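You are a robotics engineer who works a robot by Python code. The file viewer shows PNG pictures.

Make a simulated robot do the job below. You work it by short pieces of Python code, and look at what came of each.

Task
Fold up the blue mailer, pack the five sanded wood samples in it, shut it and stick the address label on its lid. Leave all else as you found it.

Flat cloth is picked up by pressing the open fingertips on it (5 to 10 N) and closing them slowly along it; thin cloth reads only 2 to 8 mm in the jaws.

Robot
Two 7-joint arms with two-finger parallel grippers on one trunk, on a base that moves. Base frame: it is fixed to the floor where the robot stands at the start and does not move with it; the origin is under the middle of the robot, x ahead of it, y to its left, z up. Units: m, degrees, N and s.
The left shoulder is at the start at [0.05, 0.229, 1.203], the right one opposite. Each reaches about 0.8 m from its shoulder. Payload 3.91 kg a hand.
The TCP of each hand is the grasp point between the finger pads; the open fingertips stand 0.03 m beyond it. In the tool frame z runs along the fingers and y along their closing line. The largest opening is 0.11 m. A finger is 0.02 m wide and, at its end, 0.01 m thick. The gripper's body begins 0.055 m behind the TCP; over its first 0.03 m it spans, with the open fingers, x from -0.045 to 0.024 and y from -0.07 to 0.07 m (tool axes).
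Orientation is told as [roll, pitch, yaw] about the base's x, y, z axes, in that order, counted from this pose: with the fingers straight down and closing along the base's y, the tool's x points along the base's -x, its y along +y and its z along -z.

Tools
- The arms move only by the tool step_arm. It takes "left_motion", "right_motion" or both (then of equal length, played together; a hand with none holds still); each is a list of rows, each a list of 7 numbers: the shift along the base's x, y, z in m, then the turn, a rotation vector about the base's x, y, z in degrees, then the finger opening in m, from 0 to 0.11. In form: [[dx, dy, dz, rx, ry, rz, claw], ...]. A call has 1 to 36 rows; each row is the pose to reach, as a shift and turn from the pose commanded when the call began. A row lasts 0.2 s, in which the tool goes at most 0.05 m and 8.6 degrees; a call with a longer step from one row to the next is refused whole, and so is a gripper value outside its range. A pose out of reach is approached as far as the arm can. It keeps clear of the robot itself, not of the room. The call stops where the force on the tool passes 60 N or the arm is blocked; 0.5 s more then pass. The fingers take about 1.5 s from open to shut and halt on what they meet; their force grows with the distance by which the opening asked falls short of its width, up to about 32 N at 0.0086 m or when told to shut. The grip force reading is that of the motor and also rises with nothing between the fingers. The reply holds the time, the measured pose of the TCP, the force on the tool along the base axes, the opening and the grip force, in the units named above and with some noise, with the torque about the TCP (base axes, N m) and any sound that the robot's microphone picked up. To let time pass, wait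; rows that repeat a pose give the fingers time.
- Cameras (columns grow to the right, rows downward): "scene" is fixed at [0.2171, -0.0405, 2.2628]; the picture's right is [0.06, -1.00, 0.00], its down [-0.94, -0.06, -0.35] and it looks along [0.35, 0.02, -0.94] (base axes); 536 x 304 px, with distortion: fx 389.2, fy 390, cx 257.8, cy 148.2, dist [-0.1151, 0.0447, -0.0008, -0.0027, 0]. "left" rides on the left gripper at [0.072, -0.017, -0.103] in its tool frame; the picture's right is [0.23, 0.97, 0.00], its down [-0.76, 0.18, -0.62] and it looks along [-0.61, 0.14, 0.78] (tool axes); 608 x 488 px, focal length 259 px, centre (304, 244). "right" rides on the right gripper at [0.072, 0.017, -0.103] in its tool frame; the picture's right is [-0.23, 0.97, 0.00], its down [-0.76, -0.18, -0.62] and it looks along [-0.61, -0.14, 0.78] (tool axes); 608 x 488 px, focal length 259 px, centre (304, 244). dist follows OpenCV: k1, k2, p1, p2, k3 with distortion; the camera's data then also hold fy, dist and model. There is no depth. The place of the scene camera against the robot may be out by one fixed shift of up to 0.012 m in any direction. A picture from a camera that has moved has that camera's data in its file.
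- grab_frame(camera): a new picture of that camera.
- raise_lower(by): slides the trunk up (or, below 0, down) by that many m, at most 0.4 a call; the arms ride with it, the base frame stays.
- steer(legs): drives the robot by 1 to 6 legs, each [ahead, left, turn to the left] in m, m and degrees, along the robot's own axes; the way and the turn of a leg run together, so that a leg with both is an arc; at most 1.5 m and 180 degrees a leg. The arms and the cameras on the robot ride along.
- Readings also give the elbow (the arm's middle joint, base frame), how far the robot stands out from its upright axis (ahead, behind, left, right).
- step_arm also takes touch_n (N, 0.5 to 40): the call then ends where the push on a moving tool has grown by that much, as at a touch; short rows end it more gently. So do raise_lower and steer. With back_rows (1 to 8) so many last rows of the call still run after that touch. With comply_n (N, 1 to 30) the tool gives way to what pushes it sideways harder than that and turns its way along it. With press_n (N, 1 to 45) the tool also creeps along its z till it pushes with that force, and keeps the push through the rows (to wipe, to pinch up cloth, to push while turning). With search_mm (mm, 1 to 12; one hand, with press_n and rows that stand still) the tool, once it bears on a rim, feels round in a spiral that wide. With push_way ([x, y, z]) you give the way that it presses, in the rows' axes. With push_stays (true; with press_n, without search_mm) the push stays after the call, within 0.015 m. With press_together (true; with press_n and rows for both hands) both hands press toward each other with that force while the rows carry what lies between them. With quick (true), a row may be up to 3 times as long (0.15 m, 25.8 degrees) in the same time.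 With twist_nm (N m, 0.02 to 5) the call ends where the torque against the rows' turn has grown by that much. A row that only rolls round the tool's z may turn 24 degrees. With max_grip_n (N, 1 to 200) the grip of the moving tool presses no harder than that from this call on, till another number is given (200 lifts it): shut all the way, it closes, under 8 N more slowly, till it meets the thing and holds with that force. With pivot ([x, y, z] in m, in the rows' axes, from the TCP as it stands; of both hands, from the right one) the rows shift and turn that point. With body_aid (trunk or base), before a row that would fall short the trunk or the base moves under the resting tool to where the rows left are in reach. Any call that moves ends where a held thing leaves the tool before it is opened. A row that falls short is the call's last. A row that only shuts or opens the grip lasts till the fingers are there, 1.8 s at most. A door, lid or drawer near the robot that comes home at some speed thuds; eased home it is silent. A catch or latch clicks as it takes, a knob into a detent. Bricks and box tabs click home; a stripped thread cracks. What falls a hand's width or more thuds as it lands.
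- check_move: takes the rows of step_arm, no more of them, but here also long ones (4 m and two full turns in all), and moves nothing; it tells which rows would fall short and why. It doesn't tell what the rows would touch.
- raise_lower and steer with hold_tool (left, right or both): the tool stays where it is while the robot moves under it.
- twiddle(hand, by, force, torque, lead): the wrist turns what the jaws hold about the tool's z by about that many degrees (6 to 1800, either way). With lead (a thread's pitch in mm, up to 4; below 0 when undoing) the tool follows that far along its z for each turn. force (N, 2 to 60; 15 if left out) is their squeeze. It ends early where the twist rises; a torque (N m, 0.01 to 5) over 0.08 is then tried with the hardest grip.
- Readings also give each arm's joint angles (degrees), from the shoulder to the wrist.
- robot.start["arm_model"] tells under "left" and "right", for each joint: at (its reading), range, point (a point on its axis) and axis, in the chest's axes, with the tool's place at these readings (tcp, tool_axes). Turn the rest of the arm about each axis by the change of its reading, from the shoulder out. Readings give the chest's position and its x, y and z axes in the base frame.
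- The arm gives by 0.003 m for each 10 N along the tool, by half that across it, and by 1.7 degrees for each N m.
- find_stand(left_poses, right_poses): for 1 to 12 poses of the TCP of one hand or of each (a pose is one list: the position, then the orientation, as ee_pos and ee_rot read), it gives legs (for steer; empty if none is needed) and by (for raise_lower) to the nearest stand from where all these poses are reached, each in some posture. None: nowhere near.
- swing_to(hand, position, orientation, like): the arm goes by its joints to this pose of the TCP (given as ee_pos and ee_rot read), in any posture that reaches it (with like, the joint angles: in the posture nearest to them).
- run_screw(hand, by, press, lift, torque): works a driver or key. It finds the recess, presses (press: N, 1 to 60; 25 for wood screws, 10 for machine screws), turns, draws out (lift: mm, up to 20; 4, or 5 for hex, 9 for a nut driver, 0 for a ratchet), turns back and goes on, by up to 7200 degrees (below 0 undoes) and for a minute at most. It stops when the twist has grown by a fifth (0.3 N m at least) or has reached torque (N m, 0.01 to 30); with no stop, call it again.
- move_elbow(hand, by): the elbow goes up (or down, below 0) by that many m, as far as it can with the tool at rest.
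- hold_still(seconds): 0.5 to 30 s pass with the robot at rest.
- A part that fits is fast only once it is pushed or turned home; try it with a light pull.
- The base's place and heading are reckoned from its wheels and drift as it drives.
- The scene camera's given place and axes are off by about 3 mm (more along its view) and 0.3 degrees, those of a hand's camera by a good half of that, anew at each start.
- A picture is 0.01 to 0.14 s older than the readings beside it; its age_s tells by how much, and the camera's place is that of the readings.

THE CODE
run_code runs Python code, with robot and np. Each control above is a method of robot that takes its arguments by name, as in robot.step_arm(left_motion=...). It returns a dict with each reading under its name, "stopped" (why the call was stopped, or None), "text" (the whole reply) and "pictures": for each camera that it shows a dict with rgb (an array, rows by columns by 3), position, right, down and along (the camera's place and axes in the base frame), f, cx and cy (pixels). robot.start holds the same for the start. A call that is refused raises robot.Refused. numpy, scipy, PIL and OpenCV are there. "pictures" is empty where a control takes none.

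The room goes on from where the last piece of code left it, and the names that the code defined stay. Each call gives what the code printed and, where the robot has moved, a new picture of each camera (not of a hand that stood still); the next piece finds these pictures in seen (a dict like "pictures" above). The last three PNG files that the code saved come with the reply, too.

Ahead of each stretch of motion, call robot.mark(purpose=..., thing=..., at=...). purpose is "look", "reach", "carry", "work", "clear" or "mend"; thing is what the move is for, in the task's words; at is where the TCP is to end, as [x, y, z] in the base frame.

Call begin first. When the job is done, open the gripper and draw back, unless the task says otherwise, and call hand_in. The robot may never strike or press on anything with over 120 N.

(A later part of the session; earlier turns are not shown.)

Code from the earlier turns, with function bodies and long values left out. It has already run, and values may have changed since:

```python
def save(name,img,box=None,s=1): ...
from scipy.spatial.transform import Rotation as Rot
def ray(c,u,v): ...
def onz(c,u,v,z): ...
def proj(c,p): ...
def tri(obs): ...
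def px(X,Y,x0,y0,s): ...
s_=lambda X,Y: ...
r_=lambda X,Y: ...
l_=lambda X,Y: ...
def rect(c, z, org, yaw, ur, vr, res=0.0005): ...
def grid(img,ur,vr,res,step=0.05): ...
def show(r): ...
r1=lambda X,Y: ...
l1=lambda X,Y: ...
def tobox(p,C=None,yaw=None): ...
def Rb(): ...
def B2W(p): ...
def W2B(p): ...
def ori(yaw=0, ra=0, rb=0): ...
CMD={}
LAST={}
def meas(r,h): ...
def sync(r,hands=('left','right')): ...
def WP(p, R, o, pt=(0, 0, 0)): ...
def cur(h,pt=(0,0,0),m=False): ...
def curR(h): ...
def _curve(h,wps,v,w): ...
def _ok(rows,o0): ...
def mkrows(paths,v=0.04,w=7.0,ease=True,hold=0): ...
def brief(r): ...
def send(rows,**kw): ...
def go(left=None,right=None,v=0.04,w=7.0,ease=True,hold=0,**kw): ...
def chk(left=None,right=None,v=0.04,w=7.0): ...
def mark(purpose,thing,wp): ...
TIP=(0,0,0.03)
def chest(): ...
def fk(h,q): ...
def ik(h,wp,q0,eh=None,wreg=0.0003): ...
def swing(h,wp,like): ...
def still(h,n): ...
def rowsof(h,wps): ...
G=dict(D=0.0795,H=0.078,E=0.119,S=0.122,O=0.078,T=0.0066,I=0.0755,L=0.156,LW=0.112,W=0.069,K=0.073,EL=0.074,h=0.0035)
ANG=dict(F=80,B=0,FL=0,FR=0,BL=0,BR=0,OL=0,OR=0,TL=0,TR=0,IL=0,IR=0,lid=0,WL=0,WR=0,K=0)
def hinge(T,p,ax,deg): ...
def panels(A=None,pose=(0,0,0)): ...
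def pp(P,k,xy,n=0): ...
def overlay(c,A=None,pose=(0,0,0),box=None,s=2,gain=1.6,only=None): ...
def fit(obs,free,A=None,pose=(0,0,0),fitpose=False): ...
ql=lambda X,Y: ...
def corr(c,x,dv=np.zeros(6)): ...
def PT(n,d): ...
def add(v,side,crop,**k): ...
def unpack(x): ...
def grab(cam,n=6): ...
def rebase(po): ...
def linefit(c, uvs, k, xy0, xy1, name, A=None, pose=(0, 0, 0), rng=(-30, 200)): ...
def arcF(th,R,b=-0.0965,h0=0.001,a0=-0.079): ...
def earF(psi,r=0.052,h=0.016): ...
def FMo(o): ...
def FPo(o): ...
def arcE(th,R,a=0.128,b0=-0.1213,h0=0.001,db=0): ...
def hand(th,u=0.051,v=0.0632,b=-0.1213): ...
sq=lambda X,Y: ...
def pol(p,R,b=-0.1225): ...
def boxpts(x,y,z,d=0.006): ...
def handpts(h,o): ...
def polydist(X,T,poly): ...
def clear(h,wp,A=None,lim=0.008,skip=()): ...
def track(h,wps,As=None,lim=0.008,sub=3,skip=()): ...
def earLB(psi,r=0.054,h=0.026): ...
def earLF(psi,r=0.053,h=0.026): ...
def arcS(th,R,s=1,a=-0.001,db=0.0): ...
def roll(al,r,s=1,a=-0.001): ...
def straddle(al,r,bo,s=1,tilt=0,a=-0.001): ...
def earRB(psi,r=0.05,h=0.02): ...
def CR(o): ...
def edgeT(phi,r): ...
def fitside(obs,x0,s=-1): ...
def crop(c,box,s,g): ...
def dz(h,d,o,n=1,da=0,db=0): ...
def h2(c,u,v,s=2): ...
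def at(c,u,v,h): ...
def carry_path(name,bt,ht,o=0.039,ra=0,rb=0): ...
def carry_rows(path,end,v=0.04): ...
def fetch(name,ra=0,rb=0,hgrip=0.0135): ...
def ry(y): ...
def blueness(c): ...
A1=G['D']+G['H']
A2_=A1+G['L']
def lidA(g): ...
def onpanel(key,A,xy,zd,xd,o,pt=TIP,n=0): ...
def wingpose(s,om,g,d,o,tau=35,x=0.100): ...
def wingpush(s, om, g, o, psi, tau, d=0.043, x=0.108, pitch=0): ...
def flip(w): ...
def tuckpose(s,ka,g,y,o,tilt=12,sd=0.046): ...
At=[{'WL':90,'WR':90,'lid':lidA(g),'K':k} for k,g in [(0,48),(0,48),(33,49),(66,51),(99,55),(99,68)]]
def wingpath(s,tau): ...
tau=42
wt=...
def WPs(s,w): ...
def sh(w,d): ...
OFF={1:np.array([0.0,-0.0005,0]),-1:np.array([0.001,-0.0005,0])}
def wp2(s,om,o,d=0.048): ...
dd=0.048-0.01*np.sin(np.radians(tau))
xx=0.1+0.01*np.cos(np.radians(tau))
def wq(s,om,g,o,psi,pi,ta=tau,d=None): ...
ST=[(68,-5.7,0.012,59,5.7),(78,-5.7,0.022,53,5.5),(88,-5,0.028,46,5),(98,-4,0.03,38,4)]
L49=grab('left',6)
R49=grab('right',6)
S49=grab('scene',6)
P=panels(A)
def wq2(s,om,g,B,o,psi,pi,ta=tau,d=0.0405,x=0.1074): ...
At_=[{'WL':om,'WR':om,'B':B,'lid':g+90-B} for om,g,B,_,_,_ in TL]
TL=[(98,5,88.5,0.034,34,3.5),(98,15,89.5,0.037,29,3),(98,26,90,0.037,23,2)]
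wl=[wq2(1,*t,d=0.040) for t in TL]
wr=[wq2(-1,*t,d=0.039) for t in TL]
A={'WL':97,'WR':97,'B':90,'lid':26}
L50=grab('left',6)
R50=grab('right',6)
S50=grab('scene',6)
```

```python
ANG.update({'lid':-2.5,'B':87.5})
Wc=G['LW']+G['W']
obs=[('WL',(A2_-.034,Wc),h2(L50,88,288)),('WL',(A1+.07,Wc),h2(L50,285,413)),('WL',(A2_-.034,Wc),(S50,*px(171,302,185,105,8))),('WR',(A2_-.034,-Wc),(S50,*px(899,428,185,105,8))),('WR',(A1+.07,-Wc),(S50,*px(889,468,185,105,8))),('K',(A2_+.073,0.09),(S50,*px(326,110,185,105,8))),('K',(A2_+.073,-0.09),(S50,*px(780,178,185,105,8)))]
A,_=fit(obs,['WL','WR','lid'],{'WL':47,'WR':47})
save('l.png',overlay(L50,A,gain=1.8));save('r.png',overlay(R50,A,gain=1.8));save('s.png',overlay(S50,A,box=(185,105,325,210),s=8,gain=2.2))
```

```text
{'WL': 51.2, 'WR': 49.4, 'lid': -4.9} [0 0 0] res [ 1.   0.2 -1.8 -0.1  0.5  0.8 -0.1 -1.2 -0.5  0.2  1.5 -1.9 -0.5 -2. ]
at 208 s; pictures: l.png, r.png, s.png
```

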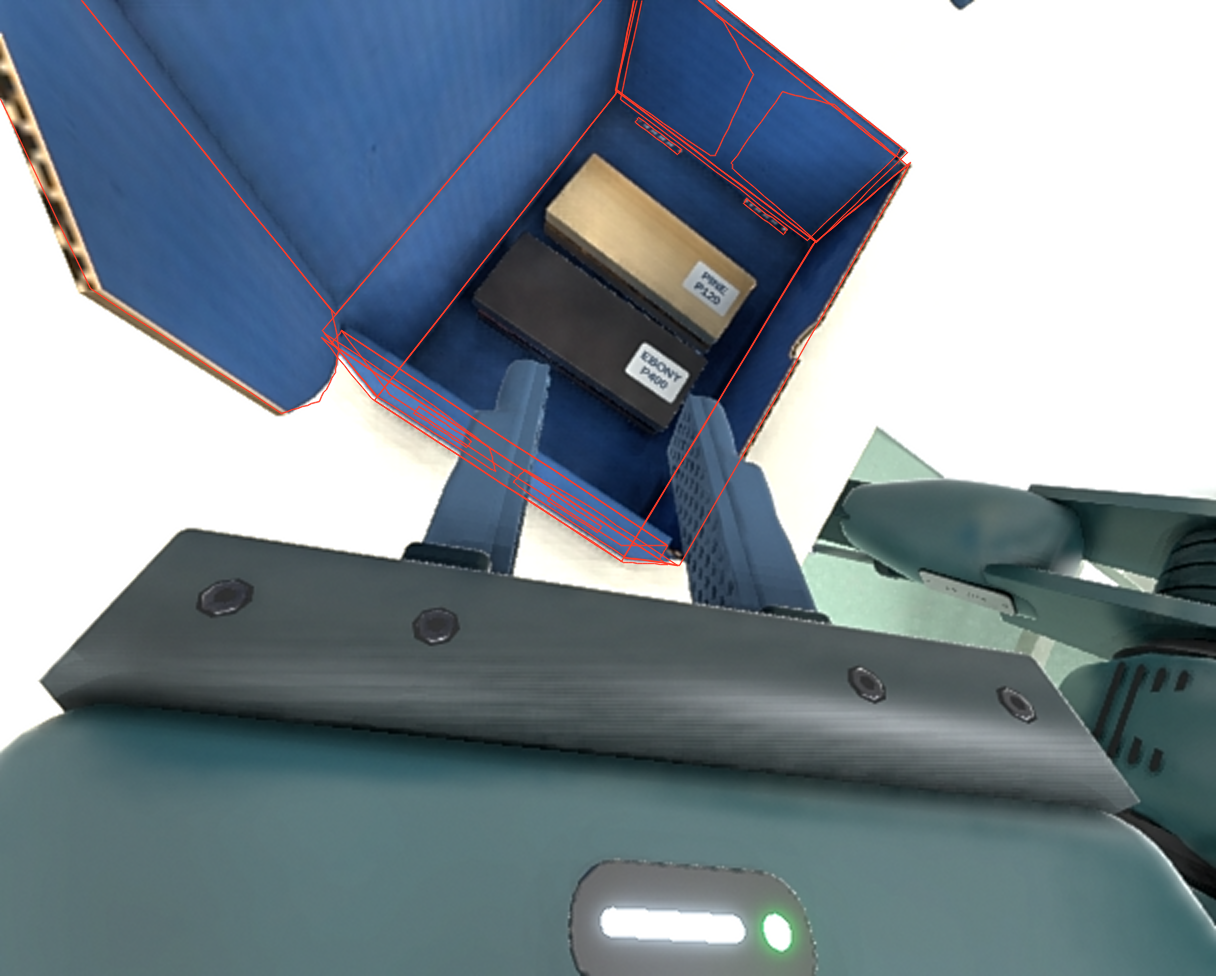

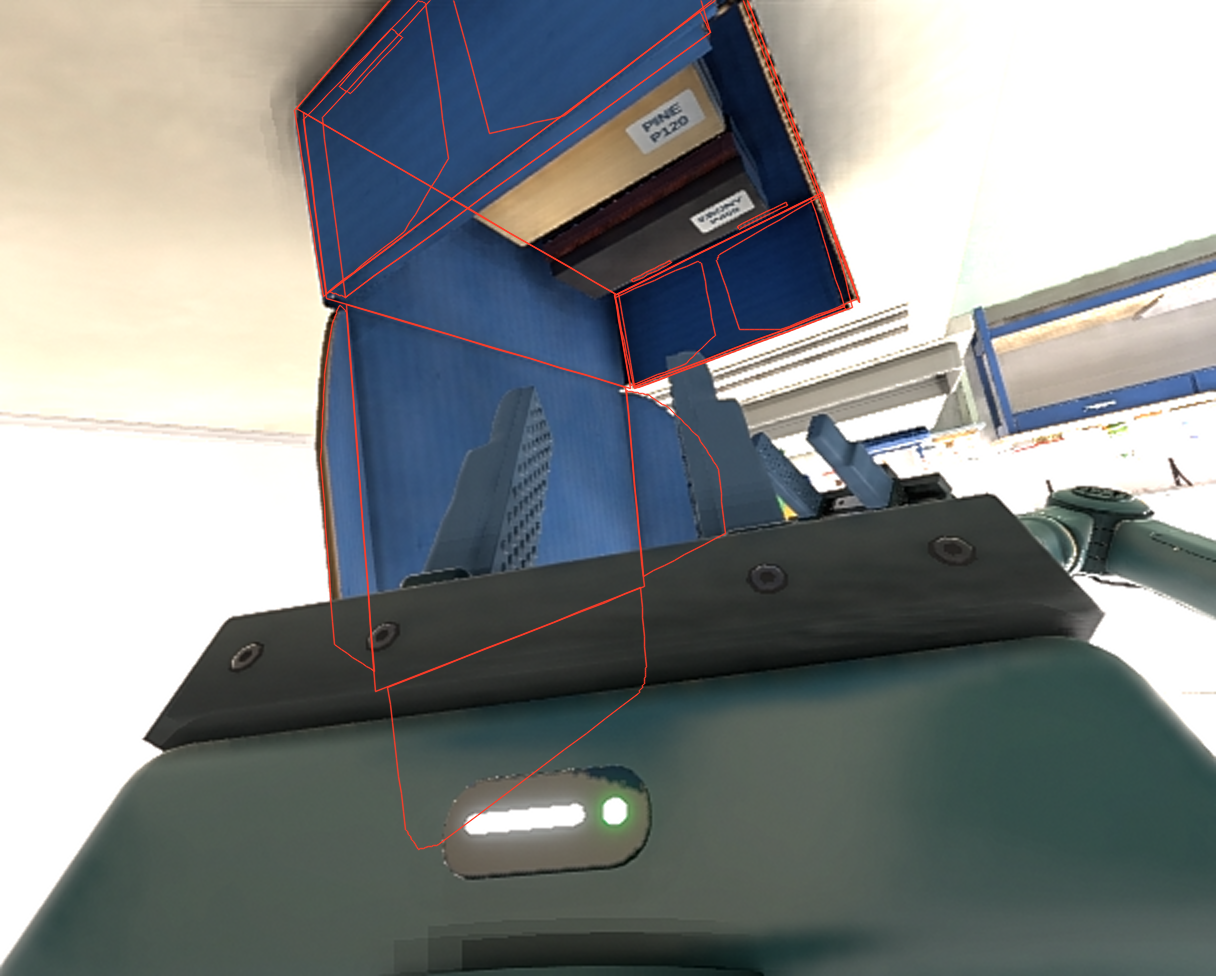

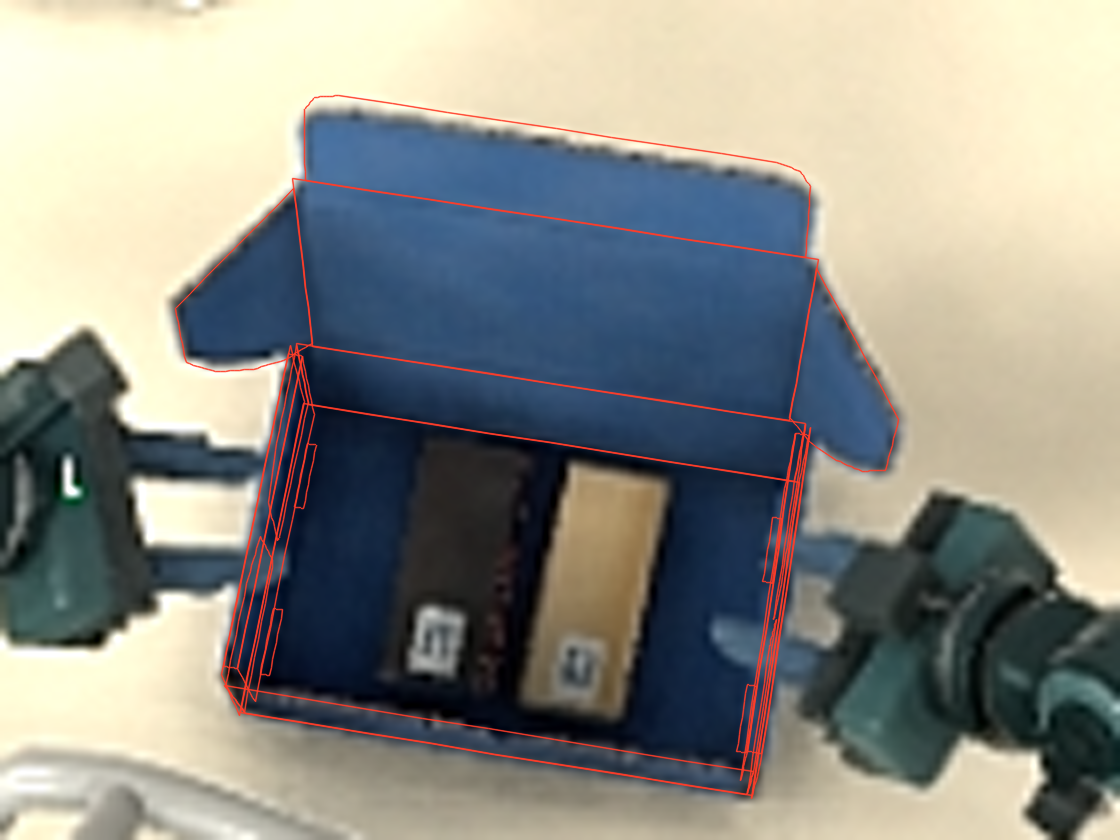

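```python
ANG.update({'lid':-3.5,'WL':48,'WR':47})
def stA(om,g,B,omL=None): return {'WR':om,'WL':om if omL is None else omL,'B':B,'lid':g+90-B}
def rp(om,g,B,o,tau_=76,x=0.104,d=0.048,back=0):
    t=np.radians(tau_)
    return flip(onpanel('WR',stA(om,g,B),(A1+x+back*np.sin(t),-(G['LW']+d+back*np.cos(t))),(-np.sin(t),np.cos(t),0),(np.cos(t),np.sin(t),0),o))
SEQ=[(47,-6,87.5),(64,-6,87.5),(80,-6,87.5),(96,-5,87.5),(96,8,88.5),(96,20,89.5),(96,32,90),(95,43,90)]
for tau_ in (76,):
    w=[WP([-0.005,-0.135,0.20],ori(58,30,-10),0.034,TIP),rp(47,-6,87.5,0.03,tau_,back=0.045)]+[rp(*s_,0.002,tau_) for s_ in SEQ]
    track('right',w,[{},{}]+[stA(*s_) for s_ in SEQ],lim=0.02,sub=1)
    print(robot.check_move(right_motion=np.round(rowsof('right',w),4).tolist())['text'])
def lp(om,g,B,psi,ta,roll_,off=0,d=0.042,x=0.107,o=0.004):
    P=panels(stA(om,g,B))
    R=Rot.from_euler('z',psi,degrees=True)*ori(90,-(90-ta),0)*Rot.from_euler('z',roll_,degrees=True)
    c=pp(P,'WL',(A1+x,G['LW']+d),-0.0015-off)[0];nrm=P['WL'][0][:3,2]
    # the fingertips' foremost corner touches the wing
    pts=np.array([(sx*0.01,sy*(o/2+0.007),0.03) for sx in (1,-1) for sy in (1,-1)]);lead=(R.apply(pts-[0,0,0.03])@nrm).max()
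    return WP(c-nrm*lead,R,o,TIP)
for ro in (0,60,100):
    w=[WP([-0.01,0.19,0.18],ori(100,-55,0),0.02,TIP),lp(48,-6,87.5,-5,20,ro,off=0.015)]+[lp(max(s_[0],48)+1,*s_[1:],-5,20,ro) for s_ in SEQ]
    print('roll',ro);track('left',w+wt[:2],[{},{}]+[stA(*s_) for s_ in SEQ]+At[:2],lim=0.012,sub=1)
    print(robot.check_move(left_motion=np.round(rowsof('left',w[:3]+w[5:6]+w[7:8]+w[-1:]+wt),4).tolist())['text'])
```

```text
0 [ 47  55 -41 119  87 -81 -10]  
1 [  68   40  -52  100   79 -105    9]  
2 [  64   39  -54  100   75 -100    8]  1.0:f+/WR 1,f-/WR 1
3 [  63   38  -55  104   71 -103   29]  1.0:f+/WR 1,f-/WR 1
4 [  63   34  -55  105   67 -107   48]  1.0:f+/WR 1,f-/WR 1
5 [  63   30  -56  106   62 -111   66]  1.0:f+/WR 1,f-/WR 1,body/K 17
6 [  58   36  -59  122   50 -106   73]  1.0:f+/WR 1,f-/WR 1,body/K 17
7 [  52   40  -64  133   33 -102   79]  1.0:f+/WR 1,f-/WR 1,body/K 17
8 [ 45  43 -74 139  11 -98  84]  1.0:f+/WR 1,f-/WR 1,body/K 17
9 [ 39  45 -84 139 -13 -93  89]  1.0:f+/WR 1,f-/WR 1,body/K 19
every row is in reach
roll 0
0 [ 36  64 -42 109 -63  63 -54]  
1 [ 44  43 -41  78 -56  77 -79]  
2 [ 43  43 -41  82 -57  75 -77]  1.0:f+/WL 0,f-/WL 7
3 [ 41  44 -41  86 -57  72 -76]  1.0:f+/WL 0,f-/WL 5
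4 [ 42  44 -43  88 -57  70 -74]  1.0:f+/WL 0,f-/WL 2
5 [ 42  44 -44  90 -58  68 -73]  1.0:f+/WL 3,f-/WL 0
6 [ 37  47 -43  95 -58  65 -74]  1.0:f+/WL 3,f-/WL 0
7 [ 33  49 -43  99 -58  63 -75]  1.0:f+/WL 3,f-/WL 0
8 [ 30  50 -43 101 -58  61 -77]  1.0:f+/WL 3,f-/WL 0
9 [ 26  50 -43 101 -59  60 -79]  1.0:f+/WL 3,f-/WL 1
10 [ 32  65 -58 109 -14  53  22]  
11 [ 35  60 -63 111 -16  46  23]  1.0:f-/K 8
every row is in reach
roll 60
0 [ 36  64 -42 109 -63  63 -54]  
1 [  41   40  -34   79  -61   80 -137]  
2 [  39   40  -35   83  -62   77 -135]  1.0:f+/WL 0,f-/WL 0
3 [  38   41  -35   86  -62   76 -133]  1.0:f+/WL 2,f-/WL 0
4 [  38   41  -36   88  -62   73 -132]  1.0:f+/WL 4,f-/WL 0
5 [  39   41  -38   90  -62   71 -131]  1.0:f+/WL 5,f-/WL 0
6 [  34   44  -38   95  -62   68 -131]  1.0:f+/WL 5,f-/WL 0
7 [  30   46  -37   99  -62   66 -133]  1.0:f+/WL 5,f-/WL 0
8 [  26   47  -37  101  -62   64 -135]  1.0:f+/WL 5,f-/WL 0
9 [  23   47  -37  101  -63   63 -137]  1.0:f+/WL 5,f-/WL 0
10 [  87   65 -122  109 -164  -53 -172] ERR 0.017 9.2 
11 [  82   60 -116  111 -164  -46 -172] ERR 0.016 9.0 1.0:f-/K 8
every row is in reach
roll 100
0 [ 36  64 -42 109 -63  63 -54]  
1 [  34   27  -12   78  -79   94 -172]  
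2 [  32   26  -12   82  -80   93 -170]  1.0:f+/WL 5,f-/WL 0
3 [  31   26  -13   86  -80   91 -168]  1.0:f+/WL 5,f-/WL 0
4 [  30   26  -14   88  -80   89 -167]  1.0:f+/WL 5,f-/WL 0
5 [  30   26  -15   90  -81   88 -166]  1.0:f+/WL 4,f-/WL 0
6 [  24   28  -15   95  -80   86 -165]  1.0:f+/WL 4,f-/WL 0
7 [  20   30  -15   99  -79   84 -166]  1.0:f+/WL 5,f-/WL 0
8 [  16   30  -14  101  -80   82 -168]  1.0:f+/WL 5,f-/WL 0
9 [  12   30  -14  101  -80   82 -171]  1.0:f+/WL 5,f-/WL 0
10 [  87   65 -122  109 -164  -53 -172] ERR 0.017 9.2 
11 [  82   60 -116  111 -164  -46 -172] ERR 0.016 9.0 1.0:f-/K 8
every row is in reach
at 208 s; pictures: scene
```

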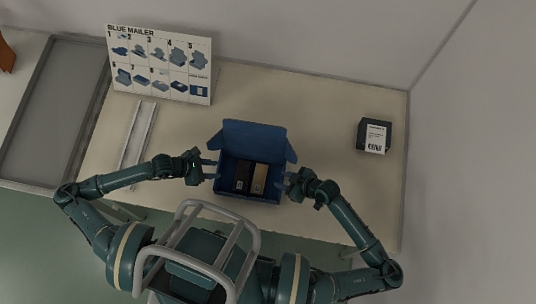

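```python
tr=74
def trackrows(h,x,A=None,lim=0.008,skip=()):
    p0,R0_,_=CMD[h];q=np.array(LAST['r'][h+'_joint angles'],float)
    for i,e in enumerate(x):
        w=[p0+e[:3],Rot.from_rotvec(np.radians(e[3:6]))*R0_,e[6]]
        c=clear(h,w,A,lim,skip)
        if c: print(h,i,c)
pl=[WP([-0.018,0.17,0.175],ori(103,-54,0),0.022,TIP),WP([0.03,0.20,0.185],Rot.from_euler('z',2,degrees=True)*ori(90,-64,0)*Rot.from_euler('z',-25,degrees=True),0.008,TIP),lp(48,-6,87.5,-5,20,-50,off=0.012)]
pr=[WP([-0.008,-0.13,0.205],ori(58,30,-8),0.034,TIP),rp(47,-6,87.5,0.03,tr,back=0.05),rp(47,-6,87.5,0.03,tr,back=0.03)]
rows=mkrows({'left':pl,'right':pr},0.03,7.5);print(len(rows['left']))
for h in rows: trackrows(h,rows[h],lim=0.012)
t=robot.check_move(**{h+'_motion':np.round(x,5).tolist() for h,x in rows.items()})['text'];print(t)
```

```text
9
left 8 ['f+/WL 12']
every row is in reach
at 208 s; pictures: scene
```

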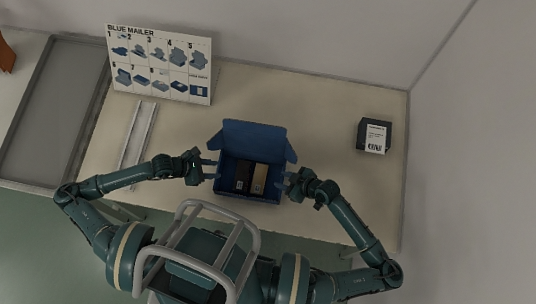

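```python
rows=mkrows({'left':pl,'right':pr},0.024,7)
mark('mend','wings of the blue mailer',pr[-1])
r=send(rows)
L51=grab('left',6);R51=grab('right',6)
save('l.png',overlay(L51,gain=1.8));save('r.png',overlay(R51,gain=1.8))
```

```text
t=211.0 stopped=None
 L tcp(box mm)=[ 78.8 184.2 196.3] rpy=[ 64.8  36.8 159.3] F=[ 0.4 -0.2 -0.9] M=[0.03 0.   0.  ] open=0.0043 grip=0.1 q=[ 53  48 -58  79 -44  70 -34] elb=[-0.18  0.48  0.28]
 R tcp(box mm)=[  51.3 -157.4  243.8] rpy=[  3.9 -11.2  42.2] F=[-0.2 -0.8  0.4] M=[-0.01  0.02  0.02] open=0.0304 grip=0.1 q=[  67   42  -54  102   79 -101    9] elb=[-0.16 -0.4   0.32]
  >> left joints allow a turn about the tool's z of: [150.0, -250.0]
  >> right joints allow a turn about the tool's z of: [160.0, -180.0]
at 211 s; pictures: scene, right, left, l.png, r.png
```

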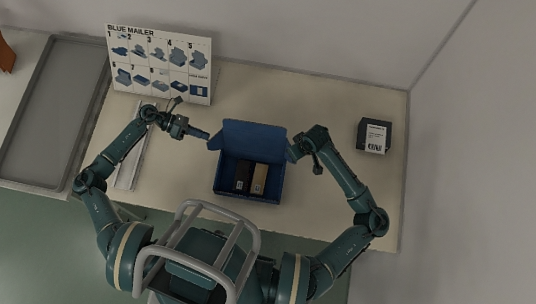

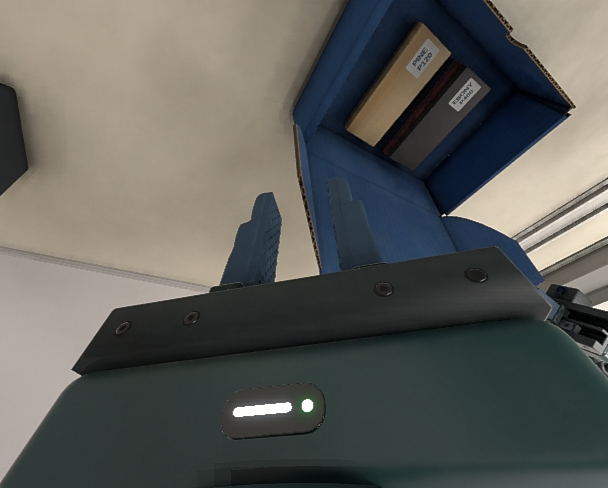

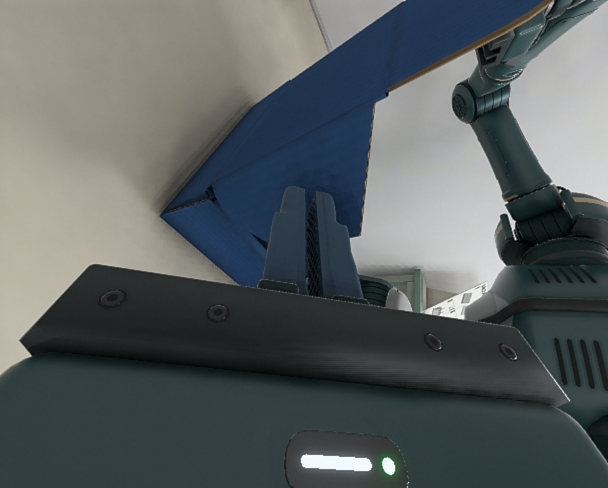

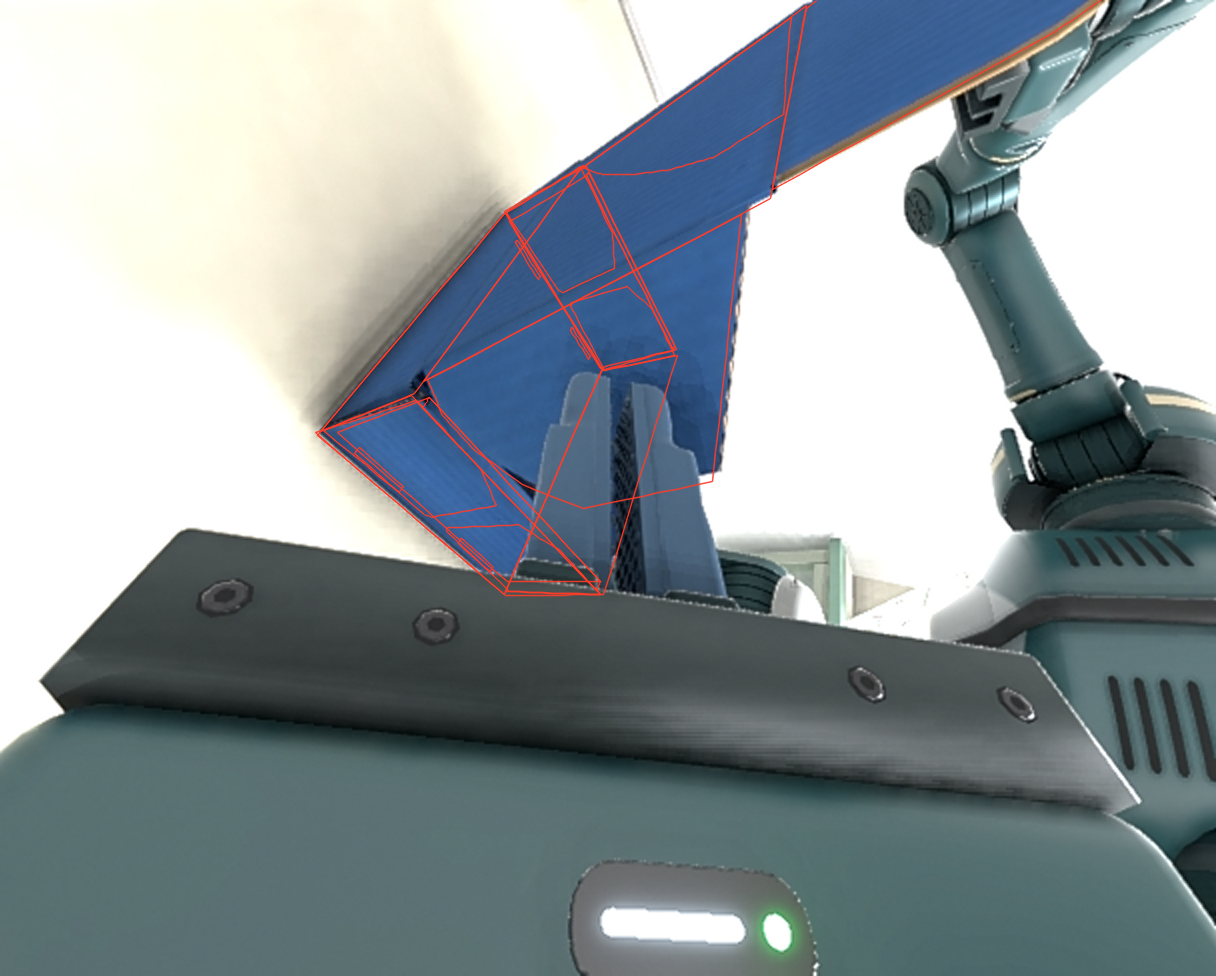

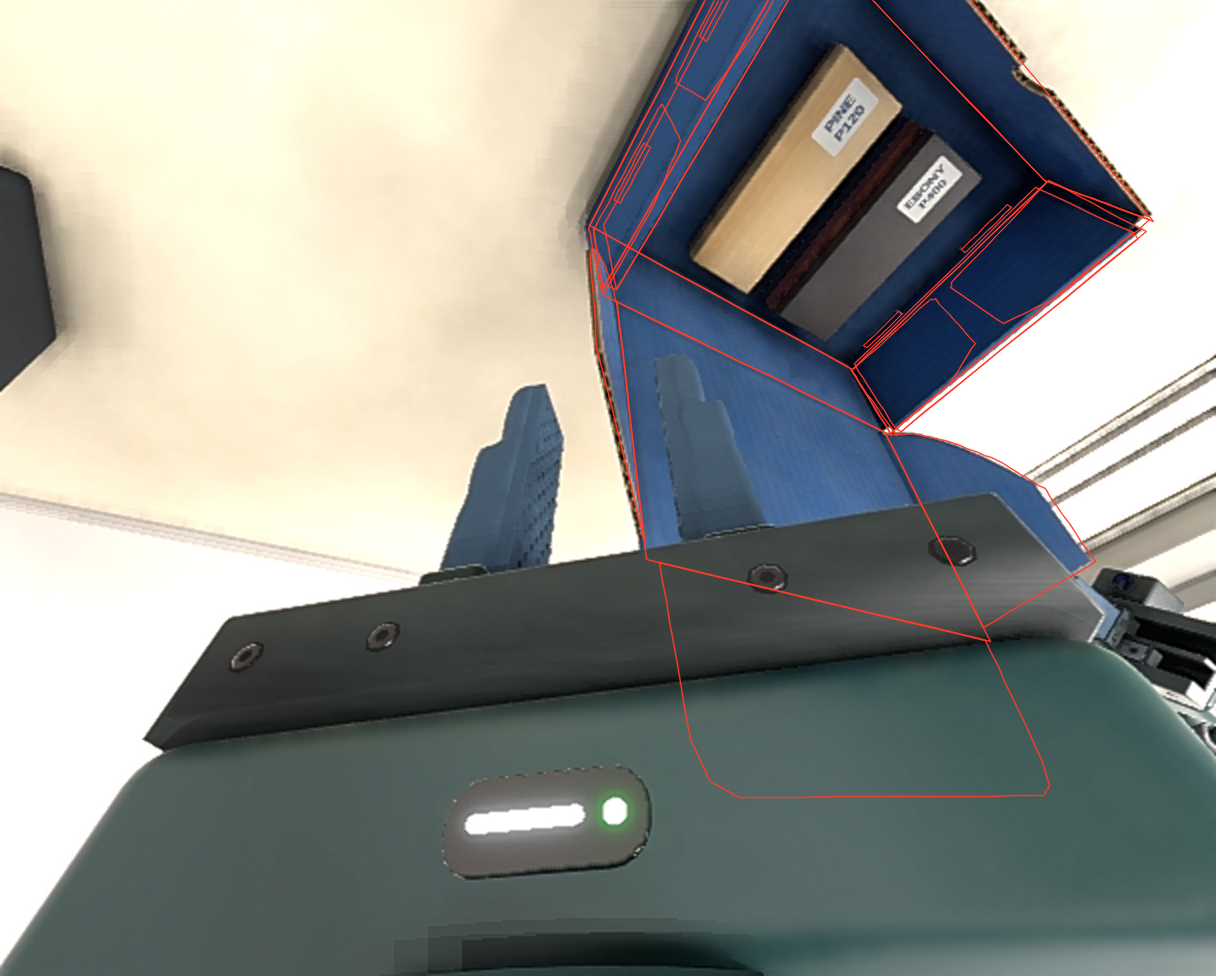

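```python
XR=0.099
def rq(om,g,B,o=0.002,back=0): return rp(om,g,B,o,tr,x=XR,back=back)
def lq(om,g,B,off=0): return lp(om,g,B,-5,20,-50,off=off,d=0.040)
rows=mkrows({'left':[lq(51,-6,87.5,0.002)],'right':[rq(47,-6,87.5,0.014)]},0.018,7)
g=rows['right'][-1].copy();g[6]=0.002;rows['right']=np.vstack([rows['right'],g]);rows['left']=np.vstack([rows['left'],rows['left'][-1]])
mark('reach','right wing of the blue mailer',rq(47,-6,87.5))
r=send(rows)
S1_=[(64,-6,87.5),(80,-6,87.5),(96,-4,87.5),(96,10,88.5)]
wl=[lq(om+1.5,g,B) for om,g,B in S1_];wr=[rq(*s_) for s_ in S1_]
t=chk(wl,wr,v=0.013,w=6)['text']
if 'every row' in t and r['stopped'] is None:
    mark('work','wings and lid of the blue mailer',wr[-1])
    r=go(wl,wr,v=0.013,w=6)
    A=stA(96,10,88.5,97.5)
    L52=grab('left',6);R52=grab('right',6);S52=grab('scene',6)
    save('l.png',overlay(L52,A,gain=1.8));save('r.png',overlay(R52,A,gain=1.8));save('s.png',overlay(S52,A,box=(185,105,325,210),s=8,gain=2.2))
```

```text
t=212.5 stopped=None
 L tcp(box mm)=[ 71.9 174.1 196.2] rpy=[ 64.8  36.8 159.3] F=[0.5 0.4 0.9] M=[0.03 0.01 0.02] open=0.0043 grip=0.0 q=[ 52  48 -58  82 -45  68 -33] elb=[-0.19  0.48  0.28]
 R tcp(box mm)=[  55.5 -152.2  210.3] rpy=[  3.7 -11.2  42. ] F=[ 1.4  0.1 -0.2] M=[-0.12 -0.08  0.  ] open=0.0025 grip=32.2 q=[ 64  41 -56 102  75 -97   8] elb=[-0.16 -0.39  0.3 ]
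  >> left joints allow a turn about the tool's z of: [150.0, -250.0]
  >> right joints allow a turn about the tool's z of: [170.0, -180.0]
12 rows: every row is in reach
t=215.5 stopped=None
 L tcp(box mm)=[ 25.5 141.8 185.9] rpy=[ 64.8  36.8 159.3] F=[ 0.   1.6 -1.4] M=[ 0.   -0.02 -0.01] open=0.0042 grip=0.1 q=[ 47  52 -59  96 -47  58 -29] elb=[-0.2   0.49  0.27]
 R tcp(box mm)=[   4.2 -108.2  196.5] rpy=[  1.3 -25.6  -6.4] F=[ 0.2 -2.5  2.6] M=[-0.02  0.18 -0.03] open=0.0022 grip=31.6 q=[ 65  40 -70 125  50 -99  80] elb=[-0.16 -0.39  0.3 ]
  >> left joints allow a turn about the tool's z of: [150.0, -250.0]
  >> right joints allow a turn about the tool's z of: [110.0, -270.0]
at 215 s; pictures: scene, right, left, l.png, r.png, s.png
```

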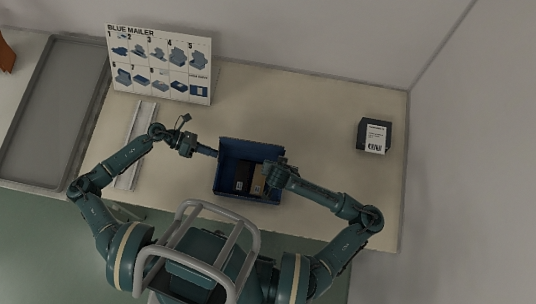

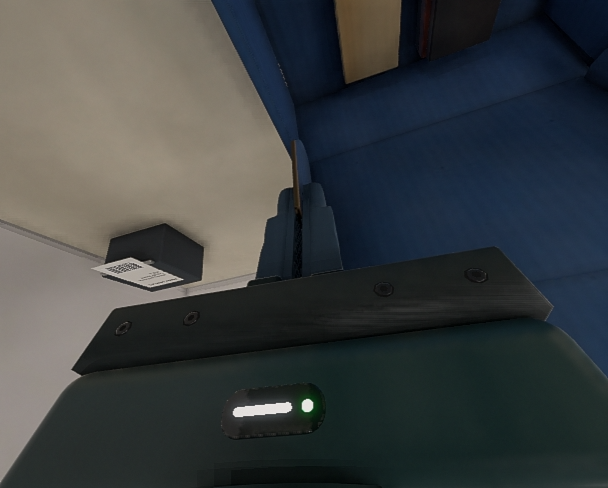

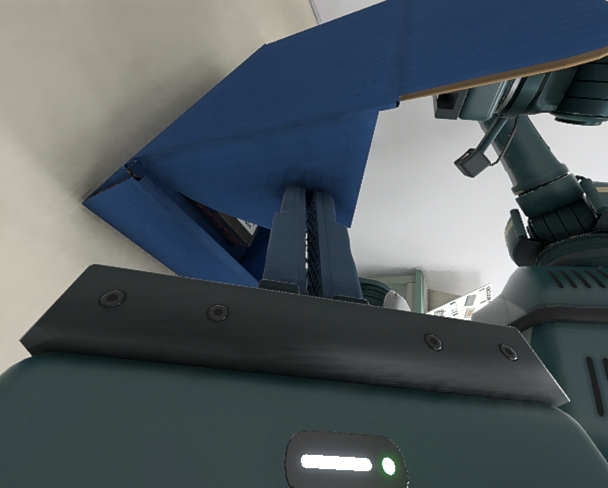

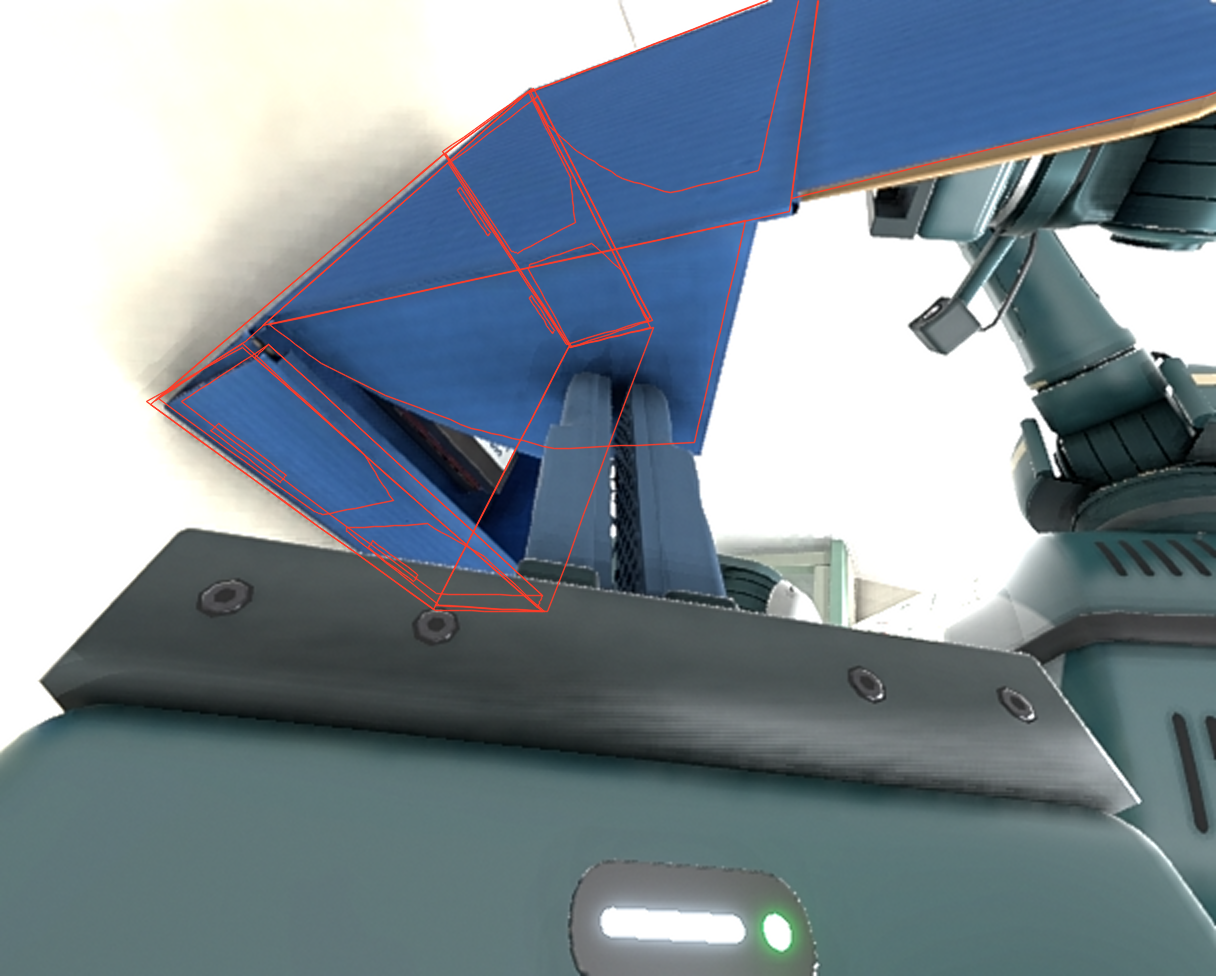

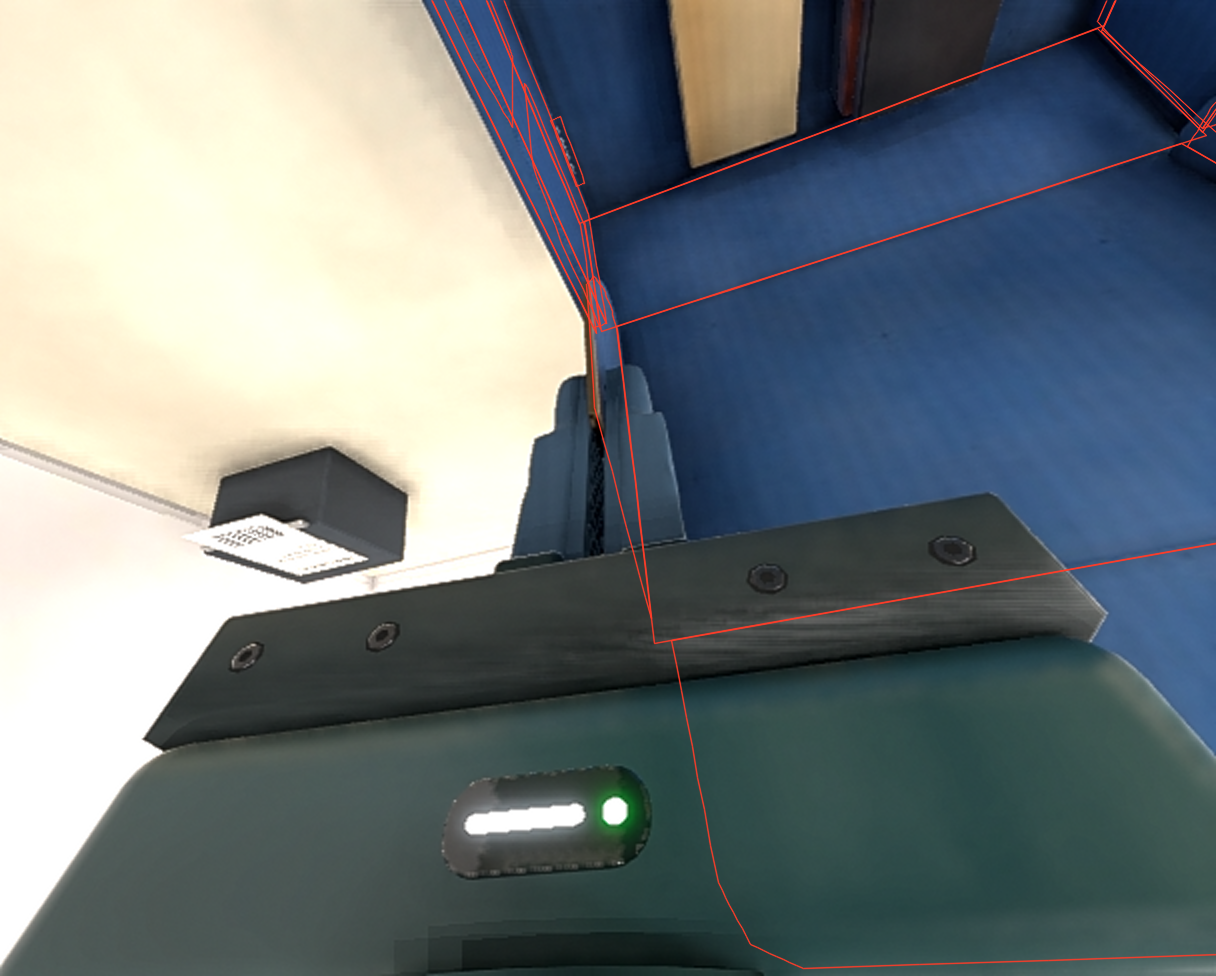

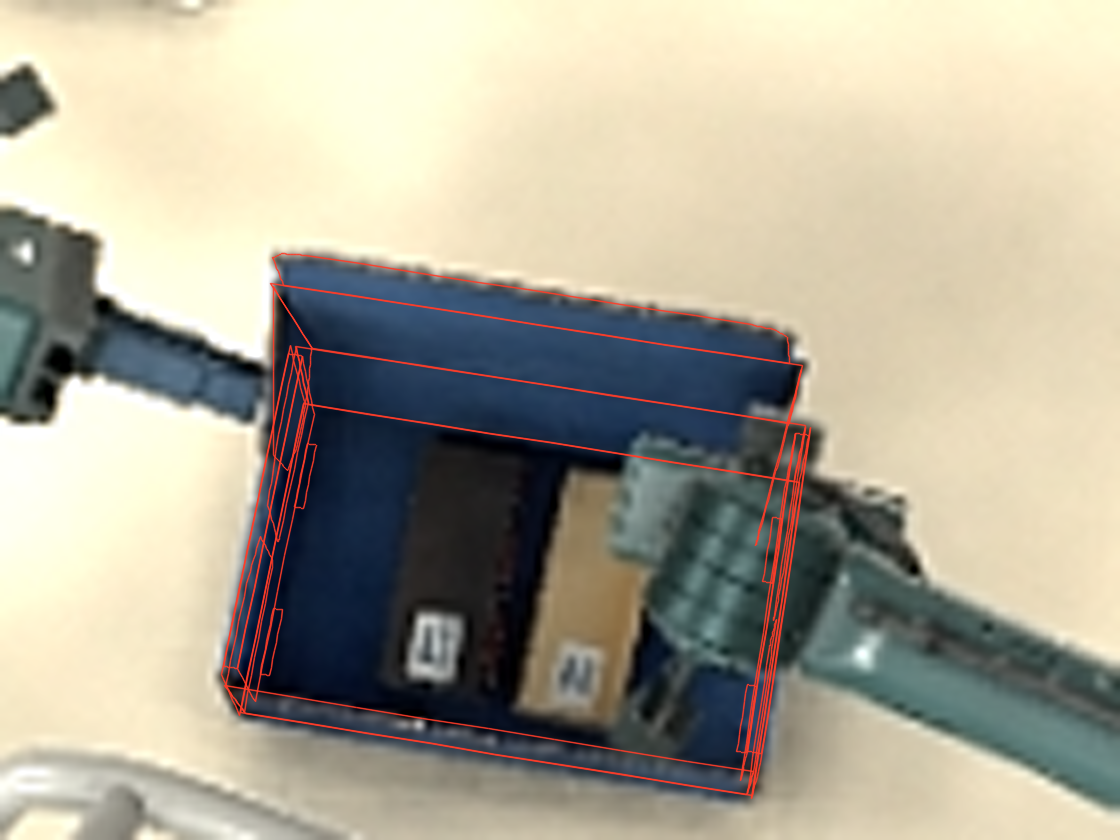

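```python
S2_=[(96,14,89),(96,22,89.5),(96,32,90),(95.5,43,90)]
wl=[sh(lq(om+6,g,B),[-0.002,0,0]) for om,g,B in S2_];wr=[rq(*s_) for s_ in S2_]
t=chk(wl,wr,v=0.010,w=5)['text']
if 'every row' in t:
    mark('work','wings and lid of the blue mailer',wr[-1])
    r=go(wl,wr,v=0.010,w=5,touch_n=12)
    A=stA(95.5,43,90,97.5)
    L53=grab('left',6);R53=grab('right',6);S53=grab('scene',6)
    save('l.png',overlay(L53,A,gain=1.8));save('r.png',overlay(R53,A,gain=1.8));save('s.png',overlay(S53,A,box=(185,115,325,220),s=8,gain=2.2))
```

```text
10 rows: every row is in reach
t=219.3 stopped=None
 L tcp(box mm)=[-24.3 142.  138. ] rpy=[ 64.9  36.7 159.2] F=[ 0.4  1.2 -0.7] M=[-0.    0.02 -0.04] open=0.0042 grip=0.0 q=[ 38  55 -60 102 -48  52 -36] elb=[-0.24  0.5   0.26]
 R tcp(box mm)=[ -49.2 -108.4  135.4] rpy=[  6.3 -58.3  -9.8] F=[ 1.3 -2.1  1.3] M=[-0.18  0.14 -0.24] open=0.0022 grip=31.6 q=[ 49  44 -94 138 -13 -95  97] elb=[-0.2  -0.4   0.25]
  >> left joints allow a turn about the tool's z of: [150.0, -260.0]
  >> right joints allow a turn about the tool's z of: [130.0, -320.0]
at 219 s; pictures: scene, right, left, l.png, r.png, s.png
```

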